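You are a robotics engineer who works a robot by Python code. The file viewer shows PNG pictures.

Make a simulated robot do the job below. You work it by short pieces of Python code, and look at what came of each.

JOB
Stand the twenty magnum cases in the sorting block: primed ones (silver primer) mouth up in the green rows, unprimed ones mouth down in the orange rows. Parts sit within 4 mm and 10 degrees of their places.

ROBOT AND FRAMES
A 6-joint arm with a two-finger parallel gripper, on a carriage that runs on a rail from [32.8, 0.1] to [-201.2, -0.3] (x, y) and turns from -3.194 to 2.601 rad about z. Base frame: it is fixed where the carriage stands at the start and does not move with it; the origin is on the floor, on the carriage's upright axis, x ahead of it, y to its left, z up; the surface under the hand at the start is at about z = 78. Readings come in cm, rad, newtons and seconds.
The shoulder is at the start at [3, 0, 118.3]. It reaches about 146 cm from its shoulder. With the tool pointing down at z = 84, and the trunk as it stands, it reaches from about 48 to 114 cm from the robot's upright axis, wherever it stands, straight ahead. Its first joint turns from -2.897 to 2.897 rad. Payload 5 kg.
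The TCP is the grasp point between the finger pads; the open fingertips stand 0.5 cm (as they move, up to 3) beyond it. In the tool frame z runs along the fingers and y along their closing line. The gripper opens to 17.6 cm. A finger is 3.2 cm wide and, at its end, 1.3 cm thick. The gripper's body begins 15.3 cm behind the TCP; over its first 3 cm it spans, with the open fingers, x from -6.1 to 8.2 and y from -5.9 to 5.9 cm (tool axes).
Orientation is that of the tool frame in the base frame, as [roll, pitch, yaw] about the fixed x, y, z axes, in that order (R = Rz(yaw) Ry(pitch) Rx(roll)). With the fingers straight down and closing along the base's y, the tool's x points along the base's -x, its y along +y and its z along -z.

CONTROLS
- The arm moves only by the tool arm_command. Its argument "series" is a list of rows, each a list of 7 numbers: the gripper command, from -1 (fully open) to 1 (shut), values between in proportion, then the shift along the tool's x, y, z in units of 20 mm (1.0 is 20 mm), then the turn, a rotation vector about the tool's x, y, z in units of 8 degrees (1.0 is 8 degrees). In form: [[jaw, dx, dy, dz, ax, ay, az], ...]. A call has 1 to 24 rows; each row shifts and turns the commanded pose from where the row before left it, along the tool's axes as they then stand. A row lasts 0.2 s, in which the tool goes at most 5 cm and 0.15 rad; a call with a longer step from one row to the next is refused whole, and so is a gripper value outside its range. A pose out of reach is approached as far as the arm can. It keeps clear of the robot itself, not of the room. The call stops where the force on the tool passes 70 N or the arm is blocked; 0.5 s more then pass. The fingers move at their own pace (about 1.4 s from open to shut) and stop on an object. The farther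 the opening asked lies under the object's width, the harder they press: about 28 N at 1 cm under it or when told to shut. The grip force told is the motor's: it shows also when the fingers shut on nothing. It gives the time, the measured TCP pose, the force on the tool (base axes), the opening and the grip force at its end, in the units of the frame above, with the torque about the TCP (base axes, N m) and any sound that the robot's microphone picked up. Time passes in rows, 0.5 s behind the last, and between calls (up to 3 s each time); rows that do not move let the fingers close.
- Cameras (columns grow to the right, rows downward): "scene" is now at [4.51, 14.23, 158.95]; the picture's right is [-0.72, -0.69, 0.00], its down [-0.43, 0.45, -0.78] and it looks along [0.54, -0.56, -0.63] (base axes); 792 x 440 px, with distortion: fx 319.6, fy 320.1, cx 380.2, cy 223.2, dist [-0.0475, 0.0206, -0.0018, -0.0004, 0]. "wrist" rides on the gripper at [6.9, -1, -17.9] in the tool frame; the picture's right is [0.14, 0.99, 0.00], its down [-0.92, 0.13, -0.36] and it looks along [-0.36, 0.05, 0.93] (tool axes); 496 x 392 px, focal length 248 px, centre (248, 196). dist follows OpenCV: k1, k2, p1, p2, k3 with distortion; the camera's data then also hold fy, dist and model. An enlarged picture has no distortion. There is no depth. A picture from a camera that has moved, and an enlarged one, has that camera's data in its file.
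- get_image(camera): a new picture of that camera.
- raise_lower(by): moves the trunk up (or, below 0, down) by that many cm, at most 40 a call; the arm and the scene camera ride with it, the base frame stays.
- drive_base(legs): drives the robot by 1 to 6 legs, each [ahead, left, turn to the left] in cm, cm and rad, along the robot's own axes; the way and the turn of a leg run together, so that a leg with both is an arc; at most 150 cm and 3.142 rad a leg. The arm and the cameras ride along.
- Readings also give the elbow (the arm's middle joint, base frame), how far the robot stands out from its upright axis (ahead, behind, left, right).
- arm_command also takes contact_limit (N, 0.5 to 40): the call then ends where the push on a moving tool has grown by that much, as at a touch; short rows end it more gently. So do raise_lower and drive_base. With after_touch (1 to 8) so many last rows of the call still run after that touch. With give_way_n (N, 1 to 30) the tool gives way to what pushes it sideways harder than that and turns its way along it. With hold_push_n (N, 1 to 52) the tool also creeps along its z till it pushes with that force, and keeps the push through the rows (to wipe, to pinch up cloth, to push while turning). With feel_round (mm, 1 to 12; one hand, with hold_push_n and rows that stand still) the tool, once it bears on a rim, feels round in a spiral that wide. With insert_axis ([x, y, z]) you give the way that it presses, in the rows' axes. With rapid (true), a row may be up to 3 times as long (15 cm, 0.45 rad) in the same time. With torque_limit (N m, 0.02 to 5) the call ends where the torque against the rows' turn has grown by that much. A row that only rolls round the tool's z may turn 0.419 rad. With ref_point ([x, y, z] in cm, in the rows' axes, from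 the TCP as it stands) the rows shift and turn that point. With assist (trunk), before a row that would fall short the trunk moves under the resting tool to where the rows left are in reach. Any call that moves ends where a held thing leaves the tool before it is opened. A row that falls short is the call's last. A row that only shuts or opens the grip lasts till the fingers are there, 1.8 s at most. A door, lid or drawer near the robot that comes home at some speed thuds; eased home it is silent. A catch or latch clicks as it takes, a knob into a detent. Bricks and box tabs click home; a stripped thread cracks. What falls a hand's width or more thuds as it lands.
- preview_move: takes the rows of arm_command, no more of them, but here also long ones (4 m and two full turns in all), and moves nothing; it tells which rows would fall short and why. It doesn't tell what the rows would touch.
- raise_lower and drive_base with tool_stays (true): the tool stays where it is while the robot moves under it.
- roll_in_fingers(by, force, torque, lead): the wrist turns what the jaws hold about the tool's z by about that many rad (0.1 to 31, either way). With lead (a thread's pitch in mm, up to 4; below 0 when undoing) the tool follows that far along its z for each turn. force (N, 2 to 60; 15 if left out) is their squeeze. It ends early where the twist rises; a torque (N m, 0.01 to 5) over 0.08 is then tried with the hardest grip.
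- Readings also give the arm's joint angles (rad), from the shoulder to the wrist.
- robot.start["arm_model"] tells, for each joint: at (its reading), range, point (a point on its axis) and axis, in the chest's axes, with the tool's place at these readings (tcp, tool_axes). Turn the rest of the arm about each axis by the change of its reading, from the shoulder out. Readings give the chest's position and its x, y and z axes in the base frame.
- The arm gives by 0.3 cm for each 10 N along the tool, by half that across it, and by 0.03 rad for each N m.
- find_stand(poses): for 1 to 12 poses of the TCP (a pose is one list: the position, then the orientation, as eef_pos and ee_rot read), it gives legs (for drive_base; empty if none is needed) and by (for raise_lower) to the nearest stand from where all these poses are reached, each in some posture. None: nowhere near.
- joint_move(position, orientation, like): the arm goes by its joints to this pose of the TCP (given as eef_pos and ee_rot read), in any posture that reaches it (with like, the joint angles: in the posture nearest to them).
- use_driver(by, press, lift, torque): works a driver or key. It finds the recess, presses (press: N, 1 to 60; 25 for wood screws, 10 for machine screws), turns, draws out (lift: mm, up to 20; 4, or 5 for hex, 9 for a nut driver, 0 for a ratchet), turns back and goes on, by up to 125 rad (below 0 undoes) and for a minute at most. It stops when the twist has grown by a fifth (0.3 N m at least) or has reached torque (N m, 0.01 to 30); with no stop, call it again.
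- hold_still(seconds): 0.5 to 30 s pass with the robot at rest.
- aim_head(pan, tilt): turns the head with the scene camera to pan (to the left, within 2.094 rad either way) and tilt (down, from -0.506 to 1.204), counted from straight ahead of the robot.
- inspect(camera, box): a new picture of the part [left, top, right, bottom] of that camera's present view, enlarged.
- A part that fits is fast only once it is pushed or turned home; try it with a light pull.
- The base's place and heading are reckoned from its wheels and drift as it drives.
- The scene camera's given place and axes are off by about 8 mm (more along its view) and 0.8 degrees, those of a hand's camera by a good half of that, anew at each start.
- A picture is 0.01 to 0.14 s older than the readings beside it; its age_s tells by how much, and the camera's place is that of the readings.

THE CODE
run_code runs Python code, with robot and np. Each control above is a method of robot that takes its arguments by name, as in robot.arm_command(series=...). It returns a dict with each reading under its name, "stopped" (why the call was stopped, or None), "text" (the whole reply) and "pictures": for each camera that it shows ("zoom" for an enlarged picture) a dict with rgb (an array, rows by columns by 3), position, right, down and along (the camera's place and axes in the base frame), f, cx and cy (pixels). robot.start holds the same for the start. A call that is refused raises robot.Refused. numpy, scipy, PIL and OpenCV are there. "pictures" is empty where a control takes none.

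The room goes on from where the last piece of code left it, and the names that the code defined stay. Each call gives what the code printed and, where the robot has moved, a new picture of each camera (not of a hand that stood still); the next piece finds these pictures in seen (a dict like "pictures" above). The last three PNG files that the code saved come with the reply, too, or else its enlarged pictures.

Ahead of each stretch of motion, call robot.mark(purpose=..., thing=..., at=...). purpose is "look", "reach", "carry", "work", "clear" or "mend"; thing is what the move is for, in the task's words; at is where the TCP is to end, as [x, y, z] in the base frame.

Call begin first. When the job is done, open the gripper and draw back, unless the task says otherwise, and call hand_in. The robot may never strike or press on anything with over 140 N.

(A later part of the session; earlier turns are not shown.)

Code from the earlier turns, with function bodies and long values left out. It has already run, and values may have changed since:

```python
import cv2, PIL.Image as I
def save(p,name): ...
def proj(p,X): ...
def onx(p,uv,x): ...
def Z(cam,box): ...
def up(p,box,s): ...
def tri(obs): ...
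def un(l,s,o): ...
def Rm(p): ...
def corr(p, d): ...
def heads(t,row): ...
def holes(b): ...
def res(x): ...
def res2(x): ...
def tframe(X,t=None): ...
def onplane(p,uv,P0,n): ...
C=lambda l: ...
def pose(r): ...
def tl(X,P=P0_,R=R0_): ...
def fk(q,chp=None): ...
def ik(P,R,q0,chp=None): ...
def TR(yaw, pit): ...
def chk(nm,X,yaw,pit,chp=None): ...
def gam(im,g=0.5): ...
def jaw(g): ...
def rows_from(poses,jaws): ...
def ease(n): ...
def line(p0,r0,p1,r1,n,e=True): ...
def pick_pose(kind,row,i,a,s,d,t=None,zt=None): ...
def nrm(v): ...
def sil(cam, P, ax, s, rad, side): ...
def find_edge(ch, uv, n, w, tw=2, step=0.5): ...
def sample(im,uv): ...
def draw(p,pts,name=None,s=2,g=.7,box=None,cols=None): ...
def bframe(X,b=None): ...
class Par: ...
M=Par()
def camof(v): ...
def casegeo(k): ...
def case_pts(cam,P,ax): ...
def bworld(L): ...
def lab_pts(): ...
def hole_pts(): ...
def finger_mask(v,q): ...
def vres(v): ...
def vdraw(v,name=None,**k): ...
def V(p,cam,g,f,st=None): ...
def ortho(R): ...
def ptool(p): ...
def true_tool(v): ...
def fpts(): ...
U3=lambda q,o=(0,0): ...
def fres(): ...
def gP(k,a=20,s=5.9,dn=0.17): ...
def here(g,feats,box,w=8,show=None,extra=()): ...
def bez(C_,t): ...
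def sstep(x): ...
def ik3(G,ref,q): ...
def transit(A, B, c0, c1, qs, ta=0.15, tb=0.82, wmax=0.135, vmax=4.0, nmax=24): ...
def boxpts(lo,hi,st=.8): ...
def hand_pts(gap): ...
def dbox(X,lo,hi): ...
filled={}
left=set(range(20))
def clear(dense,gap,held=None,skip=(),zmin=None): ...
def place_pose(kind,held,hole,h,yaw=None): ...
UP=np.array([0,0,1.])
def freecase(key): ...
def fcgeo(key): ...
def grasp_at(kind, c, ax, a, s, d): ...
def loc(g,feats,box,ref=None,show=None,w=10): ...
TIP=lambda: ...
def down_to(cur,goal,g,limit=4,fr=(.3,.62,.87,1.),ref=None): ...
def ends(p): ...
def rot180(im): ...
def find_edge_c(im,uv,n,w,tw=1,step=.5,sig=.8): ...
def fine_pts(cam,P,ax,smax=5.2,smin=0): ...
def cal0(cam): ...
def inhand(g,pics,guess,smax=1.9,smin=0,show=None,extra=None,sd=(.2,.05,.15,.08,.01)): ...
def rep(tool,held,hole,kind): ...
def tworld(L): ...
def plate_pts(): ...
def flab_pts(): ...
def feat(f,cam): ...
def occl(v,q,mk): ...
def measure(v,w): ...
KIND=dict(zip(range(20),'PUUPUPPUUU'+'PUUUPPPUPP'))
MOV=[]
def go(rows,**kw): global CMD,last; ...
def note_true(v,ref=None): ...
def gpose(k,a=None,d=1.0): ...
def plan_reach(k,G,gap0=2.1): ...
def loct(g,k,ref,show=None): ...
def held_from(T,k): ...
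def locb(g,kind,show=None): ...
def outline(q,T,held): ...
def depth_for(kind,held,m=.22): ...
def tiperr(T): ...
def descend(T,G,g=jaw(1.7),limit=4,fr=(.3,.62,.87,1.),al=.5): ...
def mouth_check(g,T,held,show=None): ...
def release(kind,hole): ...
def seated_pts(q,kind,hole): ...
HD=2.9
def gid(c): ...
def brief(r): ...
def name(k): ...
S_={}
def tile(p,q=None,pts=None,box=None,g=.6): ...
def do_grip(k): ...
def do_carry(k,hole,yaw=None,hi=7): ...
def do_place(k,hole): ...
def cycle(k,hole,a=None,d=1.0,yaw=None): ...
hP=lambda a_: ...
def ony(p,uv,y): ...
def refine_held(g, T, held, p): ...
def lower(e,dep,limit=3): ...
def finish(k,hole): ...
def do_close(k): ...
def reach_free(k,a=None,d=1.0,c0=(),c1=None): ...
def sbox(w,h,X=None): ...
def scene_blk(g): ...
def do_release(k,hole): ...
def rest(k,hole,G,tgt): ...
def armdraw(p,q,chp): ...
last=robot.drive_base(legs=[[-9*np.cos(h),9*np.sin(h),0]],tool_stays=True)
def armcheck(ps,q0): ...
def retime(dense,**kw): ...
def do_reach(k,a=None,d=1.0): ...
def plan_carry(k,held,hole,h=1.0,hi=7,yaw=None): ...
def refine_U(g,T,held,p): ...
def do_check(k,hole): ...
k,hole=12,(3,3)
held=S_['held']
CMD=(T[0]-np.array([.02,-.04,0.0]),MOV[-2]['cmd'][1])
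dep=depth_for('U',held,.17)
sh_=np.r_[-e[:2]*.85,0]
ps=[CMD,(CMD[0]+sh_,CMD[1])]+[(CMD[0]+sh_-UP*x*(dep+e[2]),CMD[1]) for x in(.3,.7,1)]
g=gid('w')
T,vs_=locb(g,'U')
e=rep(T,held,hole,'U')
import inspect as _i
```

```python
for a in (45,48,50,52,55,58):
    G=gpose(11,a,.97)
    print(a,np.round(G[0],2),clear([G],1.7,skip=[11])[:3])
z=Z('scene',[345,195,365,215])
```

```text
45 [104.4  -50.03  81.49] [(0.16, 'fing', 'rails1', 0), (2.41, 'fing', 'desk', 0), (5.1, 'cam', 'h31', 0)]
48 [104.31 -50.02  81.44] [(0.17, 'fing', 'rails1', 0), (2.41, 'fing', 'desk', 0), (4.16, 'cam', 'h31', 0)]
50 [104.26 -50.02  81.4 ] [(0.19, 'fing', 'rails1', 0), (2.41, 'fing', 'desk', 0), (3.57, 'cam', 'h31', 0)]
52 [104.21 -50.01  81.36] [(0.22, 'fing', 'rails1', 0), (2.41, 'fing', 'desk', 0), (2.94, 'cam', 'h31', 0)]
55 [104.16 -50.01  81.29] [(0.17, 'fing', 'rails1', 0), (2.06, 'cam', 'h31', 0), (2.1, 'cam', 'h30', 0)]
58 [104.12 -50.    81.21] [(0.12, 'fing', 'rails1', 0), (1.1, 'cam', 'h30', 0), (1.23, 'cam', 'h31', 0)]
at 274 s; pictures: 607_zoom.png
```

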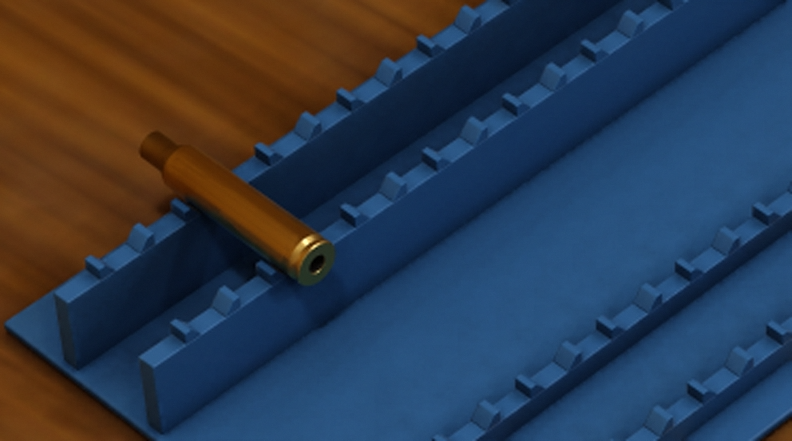

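```python
cycle(11,(3,4),a=52,d=.97)
```

```text
reach 11 U [(0.14, 'fing', 'block', 0), (0.29, 'fing', 'h00', 3), (0.4, 'fing', 'h01', 0)] [(2.04, 'fing', 'h00', 0), (2.19, 'fing', 'c11', 60)]
  shelf, j4, j6, j4min: (17.7, 2.53, 1.75, 1.87)
  277.0 F [0.6, -0.4, -0.6] gap 1.68 0.1 q4,6 1.871 -0.812  []
w117 [(13, 0.35), (18, 0.24), (15, 0.58)] [ 0.073 -0.007  0.14 ] sd [0.03 0.03 0.07]
  true-cmd tip [ 0.07 -0.16  0.05] rot [ 0.001 -0.002 -0.001] | off target: along 0.08 lateral -0.149 z 0.05
  278.4 F [0.1, -0.4, -0.3] gap 1.68 0.0 q4,6 1.852 -0.824  []
w118 [(8, 0.2), (15, 0.21), (12, 0.41)] [-0.053  0.083  0.191] sd [0.03 0.03 0.07]
  true-cmd tip [ 0.27 -0.26 -0.13] rot [-0.001 -0.    -0.001] | off target: along 0.23 lateral -0.143 z -0.17
  279.2 F [-0.3, 0.6, 0.3] gap 1.3 26.8 q4,6 1.852 -0.822  []
w119 [(3, 1.03), (12, 0.5), (6, 0.94)] [ 0.049 -0.027  0.085] sd [0.03 0.03 0.09]
  true-cmd tip [ 0.15 -0.3  -0.04] rot [ 0.     0.    -0.003] | off target: along 0.11 lateral -0.126 z -0.08
carry 11 U (3, 4) [(1.39, 'case', 'h33', 62), (1.43, 'case', 'h24', 64), (2.13, 'case', 'block', 64)]
  shelf, j4, j6, j4min: (5.3, 1.89, 1.67, 0.73)
  at hole [(0.18, 'fing', 'block', 3), (0.23, 'fing', 'h24', 3), (0.23, 'fing', 'h33', 3)]
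  284.4 F [0.1, -0.1, -1.1] gap 1.3 27.5 q4,6 0.716 1.665  []
w120 [(65, 0.26), (73, 0.25)] [ 0.005 -0.021 -0.01 ] sd [0.03 0.03 0.04]
  true-cmd tip [-0.02 -0.21 -0.11] rot [ 0.003  0.    -0.004]
  seat shift toward the tips 0.055
  low end - hole: fwd -0.072 lat -0.173 z 0.891  tilt fwd -0.1 lat 0.0 deg
  286.1 F [0.4, -0.5, -0.1] gap 1.3 27.9 q4,6 0.7 1.649  []
w121 [(63, 0.33), (58, 0.37)] [ 0.076 -0.171  0.016] sd [0.03 0.03 0.04]
  true-cmd tip [-0.03 -0.05  0.08] rot [ 0.001 -0.001 -0.002]
  low end - hole: fwd 0.062 lat 0.020 z -1.763  tilt fwd 0.0 lat 0.0 deg
  286.9 F [1.0, 0.0, 0.0] gap 2.11 0.3 q4,6 0.702 1.648  []
at 287 s; pictures: scene, wrist, a.png
```

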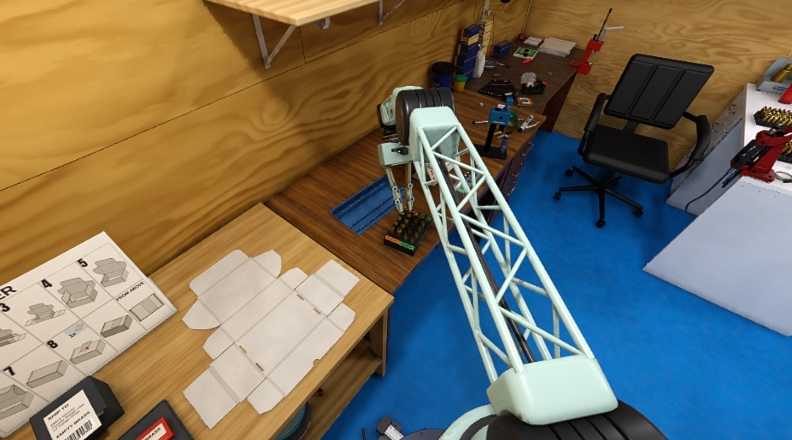

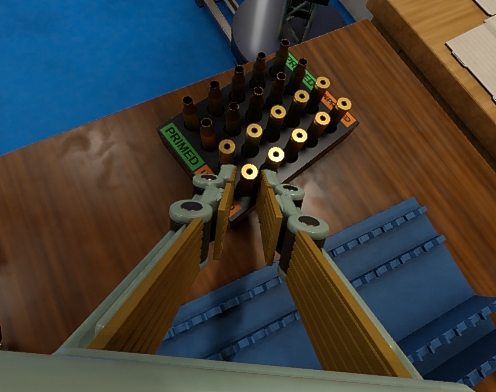

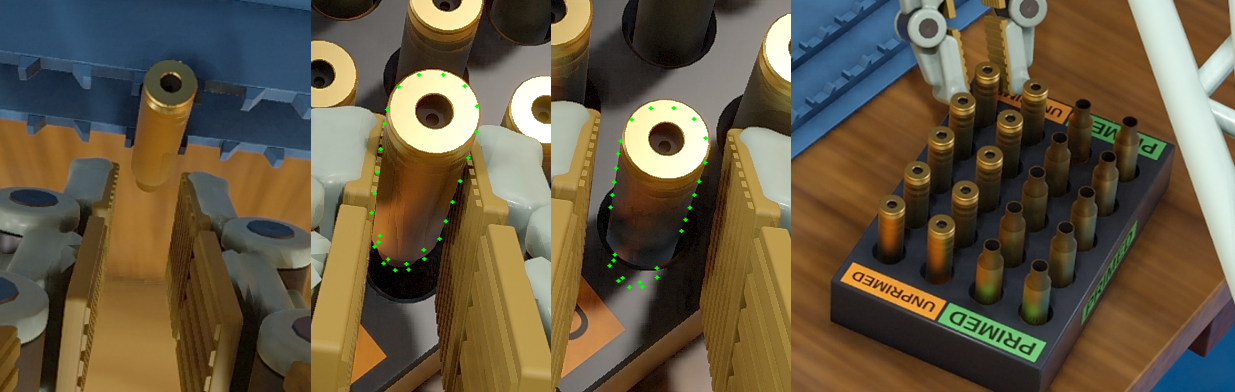

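```python
A=CMD;back=-nrm(A[1][:,2]*[1,1,0]);print(np.round(A[0],2),np.round(A[1],2),back)
def bez(P,t):
    P=[np.array(p,float) for p in P]
    while len(P)>1: P=[a*(1-t)+b*t for a,b in zip(P,P[1:])]
    return P[0]
for nm,ctrl in dict(a=[0*UP,back*1.2+UP*2.5,back*1.2+UP*7,UP*12],b=[0*UP,back*1.2+UP*2.5,back*.5+UP*7,-back*3+UP*13],c=[0*UP,back*1.2+UP*2.5,back*.5+UP*8,-back*6+UP*15]).items():
    dense=[(A[0]+bez(ctrl,t),A[1]) for t in np.linspace(0,1,41)]
    print(nm,clear(dense[:12],2.1)[:3],clear(dense[12:],2.1)[:2],clear(dense[20:],8)[:2])
    print('   ',armcheck(dense[::4],last['joint angles']))
print(jaw(2.1),jaw(8))
z=Z('wrist',[150,25,370,215])
```

```text
[ 85.69 -61.91  82.45] [[-0.65  0.57 -0.51]
 [ 0.45  0.82  0.35]
 [ 0.62  0.   -0.79]] [ 0.823 -0.569  0.   ]
a [(0.19, 'fing', 'h24', 0), (0.19, 'fing', 'h33', 0), (0.21, 'fing', 'block', 0)] [(0.69, 'fing', 'h34', 0), (1.6, 'fing', 'h24', 0)] [(3.91, 'fing', 'h24', 0), (3.97, 'fing', 'h33', 0)]
    (10.8, 0.79, 1.71, 0.68)
b [(0.19, 'fing', 'h24', 0), (0.19, 'fing', 'h33', 0), (0.21, 'fing', 'block', 0)] [(0.62, 'fing', 'h34', 0), (1.49, 'fing', 'h24', 0)] [(3.64, 'fing', 'h24', 0), (3.7, 'fing', 'h33', 0)]
    (9.8, 0.95, 1.68, 0.69)
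c [(0.19, 'fing', 'h24', 0), (0.19, 'fing', 'h33', 0), (0.21, 'fing', 'block', 0)] [(0.72, 'fing', 'h34', 0), (1.63, 'fing', 'h24', 0)] [(3.88, 'fing', 'h24', 0), (3.94, 'fing', 'h33', 0)]
    (9.2, 1.09, 1.68, 0.69)
0.7616345062429057 0.09194097616345065
at 287 s; pictures: 632_zoom.png
```

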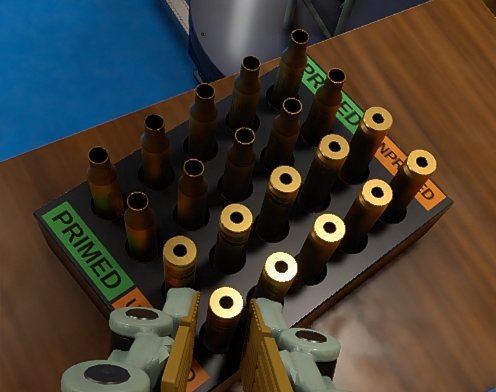

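```python
ctrl=[0*UP,back*1.2+UP*2.5,back*.5+UP*8,-back*4+UP*16]
ts=[.06,.15,.27,.41,.56,.70,.83,.93,1.]
ps=[A]+[(A[0]+bez(ctrl,t),A[1]) for t in ts]
jw=[jaw(2.1)]*5+[jaw(5),jaw(8),jaw(8),jaw(8)]
print([np.round(p[0]-A[0],1).tolist() for p in ps]);print(clear(ps[5:],8)[:2],armcheck(ps,last['joint angles']))
robot.mark(purpose='clear',thing='the sorting block with the twenty magnum cases',at=list(map(float,ps[-1][0])))
go(rows_from(ps,jw));print(last['stopped'],last['text'][-600:])
z1=Z('scene',sbox(60,56));z2=Z('scene',[320,140,470,270])
```

```text
[[0.0, 0.0, 0.0], [0.2, -0.1, 0.5], [0.3, -0.2, 1.3], [0.4, -0.3, 2.7], [0.3, -0.2, 4.6], [-0.1, 0.1, 6.9], [-0.8, 0.5, 9.5], [-1.7, 1.2, 12.1], [-2.6, 1.8, 14.4], [-3.3, 2.3, 16.0]]
[(2.94, 'body', 'shelf', 4), (4.7, 'fing', 'h24', 0)] (8.4, 1.0, 1.68, 0.69)
  289.2 F [0.1, -0.6, 1.2] gap 8.0 0.1 q4,6 1.018 1.602  []
None e_s: 289.2
eef_pos: [82.19, -59.6, 98.21]
ee_rot: [3.138, -0.658, 2.537]
ft_force: [0.1, -0.6, 1.2]
torque: [0.01, -0.03, -0.02]
finger_gap: 8.0
grasp_force: 0.1
joint angles: [0.044, 1.176, 0.0, 1.018, -0.08, 1.602, -0.112]
elbow: [68.83, -43.5, 148.03]
joints allow a turn about the tool's z of: [2.967, -2.793]
trunk travel left (down, up): [-24.2, 10.8]
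robot x, y, heading: [21.15, -0.23, -0.702]
stands out: [110.9, 196.4, 34.6, 168.1]
chest position: [21.06, 0.0, 127.53]
chest axes: [[0.7665, -0.6422, -0.0001], [0.6422, 0.7665, 0.0001], [0.0001, -0.0001, 1.0]]
head pan, tilt: [-0.199, 0.85]
at 289 s; pictures: scene, wrist, 635_zoom.png, 636_zoom.png
```

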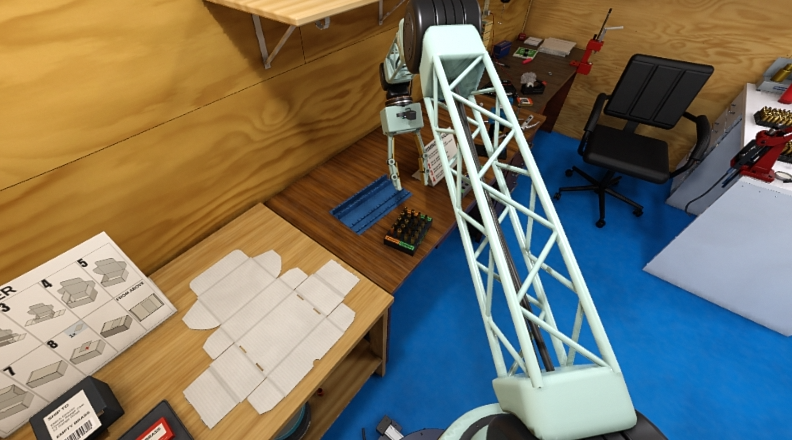

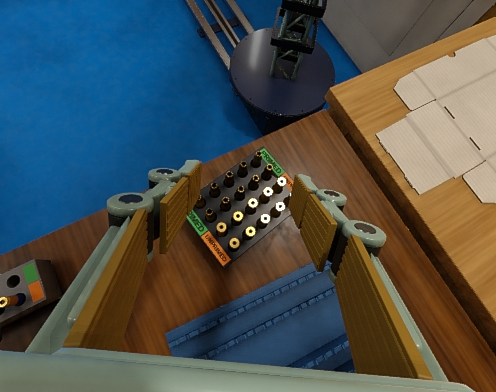

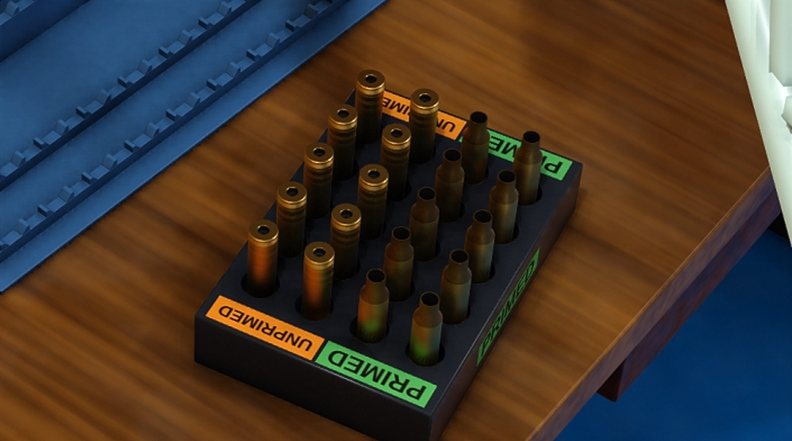

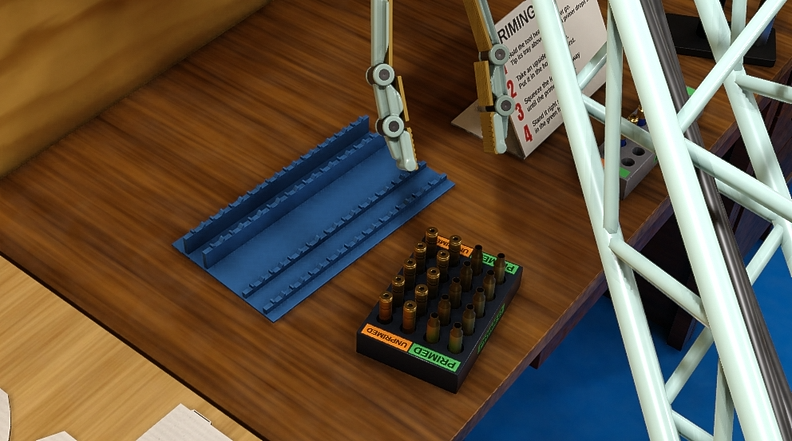

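```python
print(M.v['blk'],HD)
zw=Z('wrist',[175,140,325,270])
```

```text
[ 73.827 -51.391  79.042   0.18    2.796   2.797] 2.9
at 289 s; pictures: 638_zoom.png
```

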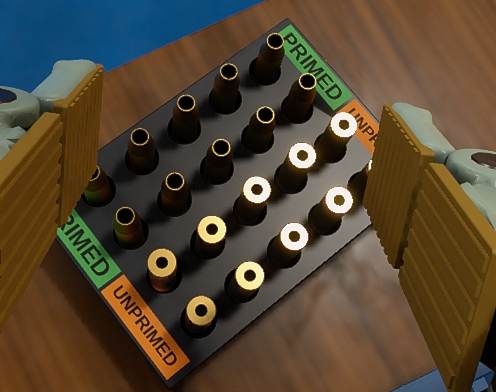

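```python
vs=scene_blk(gid('s'));qs=camof(vs)
g=gid('w');T,vw=locb(g,'U');qw=camof(V(zw,'w',g,[]))
th=np.linspace(0,2*np.pi,40);ring=np.c_[np.cos(th),np.sin(th),0*th]
def ov(p,q,s):
    im=np.ascontiguousarray(gam(cv2.resize(p['rgb'],None,fx=s,fy=s,interpolation=cv2.INTER_CUBIC),.75))
    for h,kd in filled.items():
        top=holes(M.v['blk'])[h]+UP*(6.53-HD)
        uv=proj(q,np.r_[[top],top+ring*.4])
        uv=(np.array(uv)[:,:2]+.5)*s-.5
        cv2.polylines(im,[np.round(uv[1:]*8).astype(np.int32)],True,(0,255,255),1,cv2.LINE_AA,3)
        cv2.circle(im,tuple(np.round(uv[0]*8).astype(int).tolist()),12,(255,0,0),-1,cv2.LINE_AA,3)
    return im
a_=ov(vs['p'],qs,3);save(a_[200:1050,720:1650],'a.png');save(ov(zw,qw,2.4),'b.png');print(len(filled))
```

```text
scene fit 115 0.24 [0.04 0.01 0.04]
w123 [(111, 0.26), (116, 0.21)] [ 0.076 -0.037  0.055] sd [0.04 0.04 0.06]
  true-cmd tip [-0.03  0.12 -0.12] rot [ 0.    -0.005 -0.002]
20
at 289 s; pictures: a.png, b.png
```

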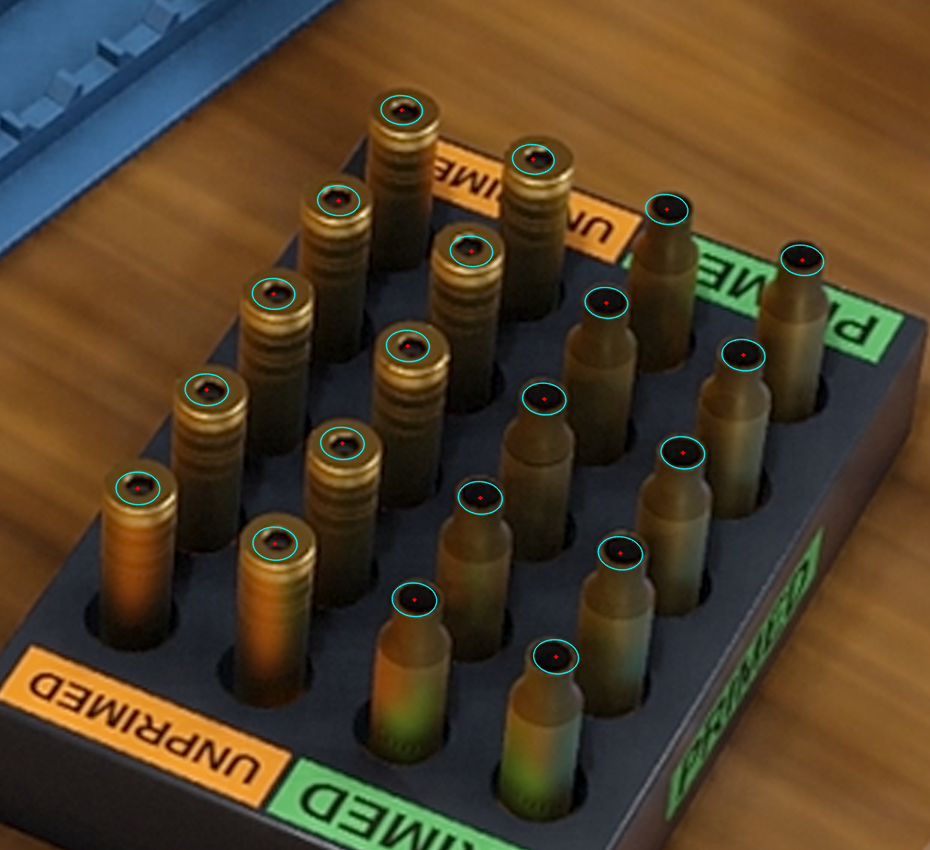

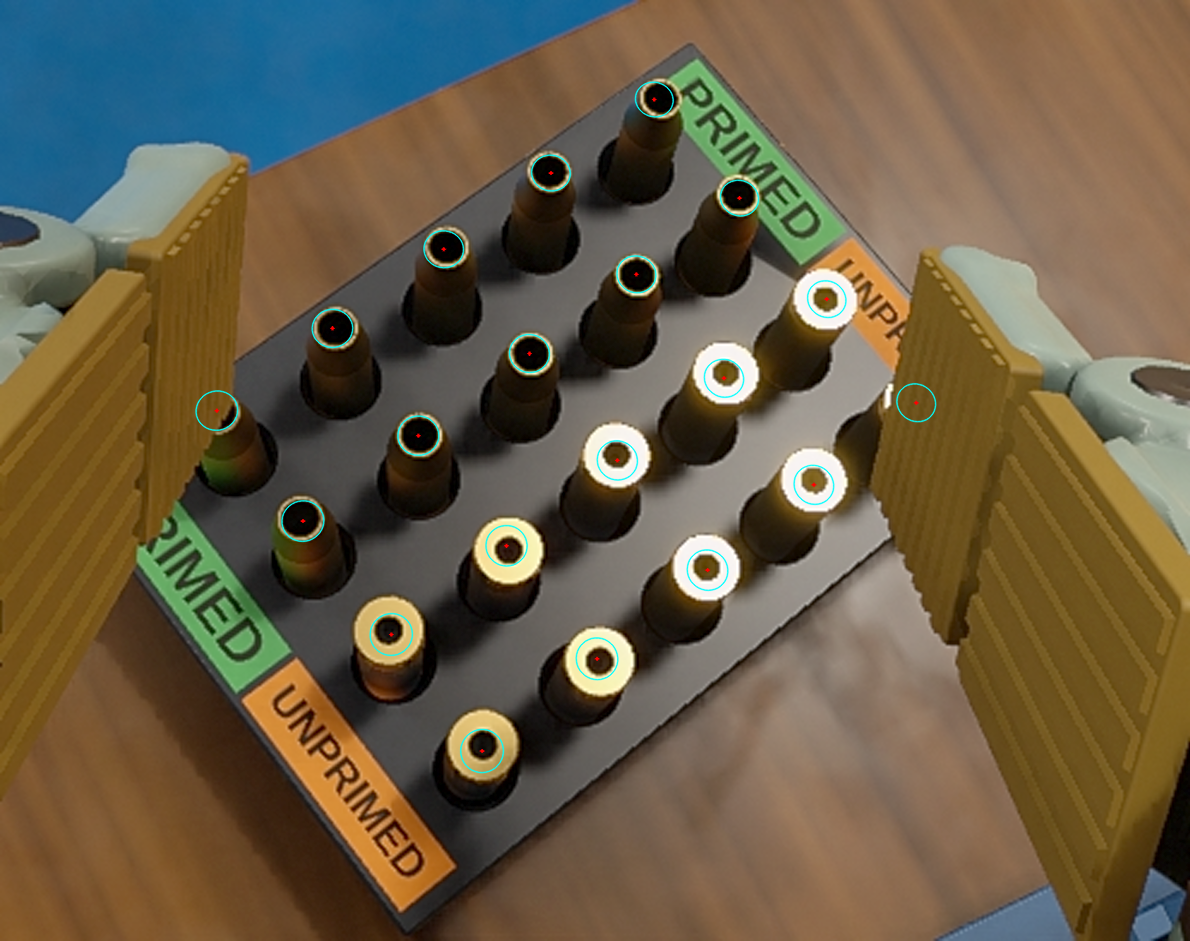

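Request:
hand_in()

```text
Handed in.
```

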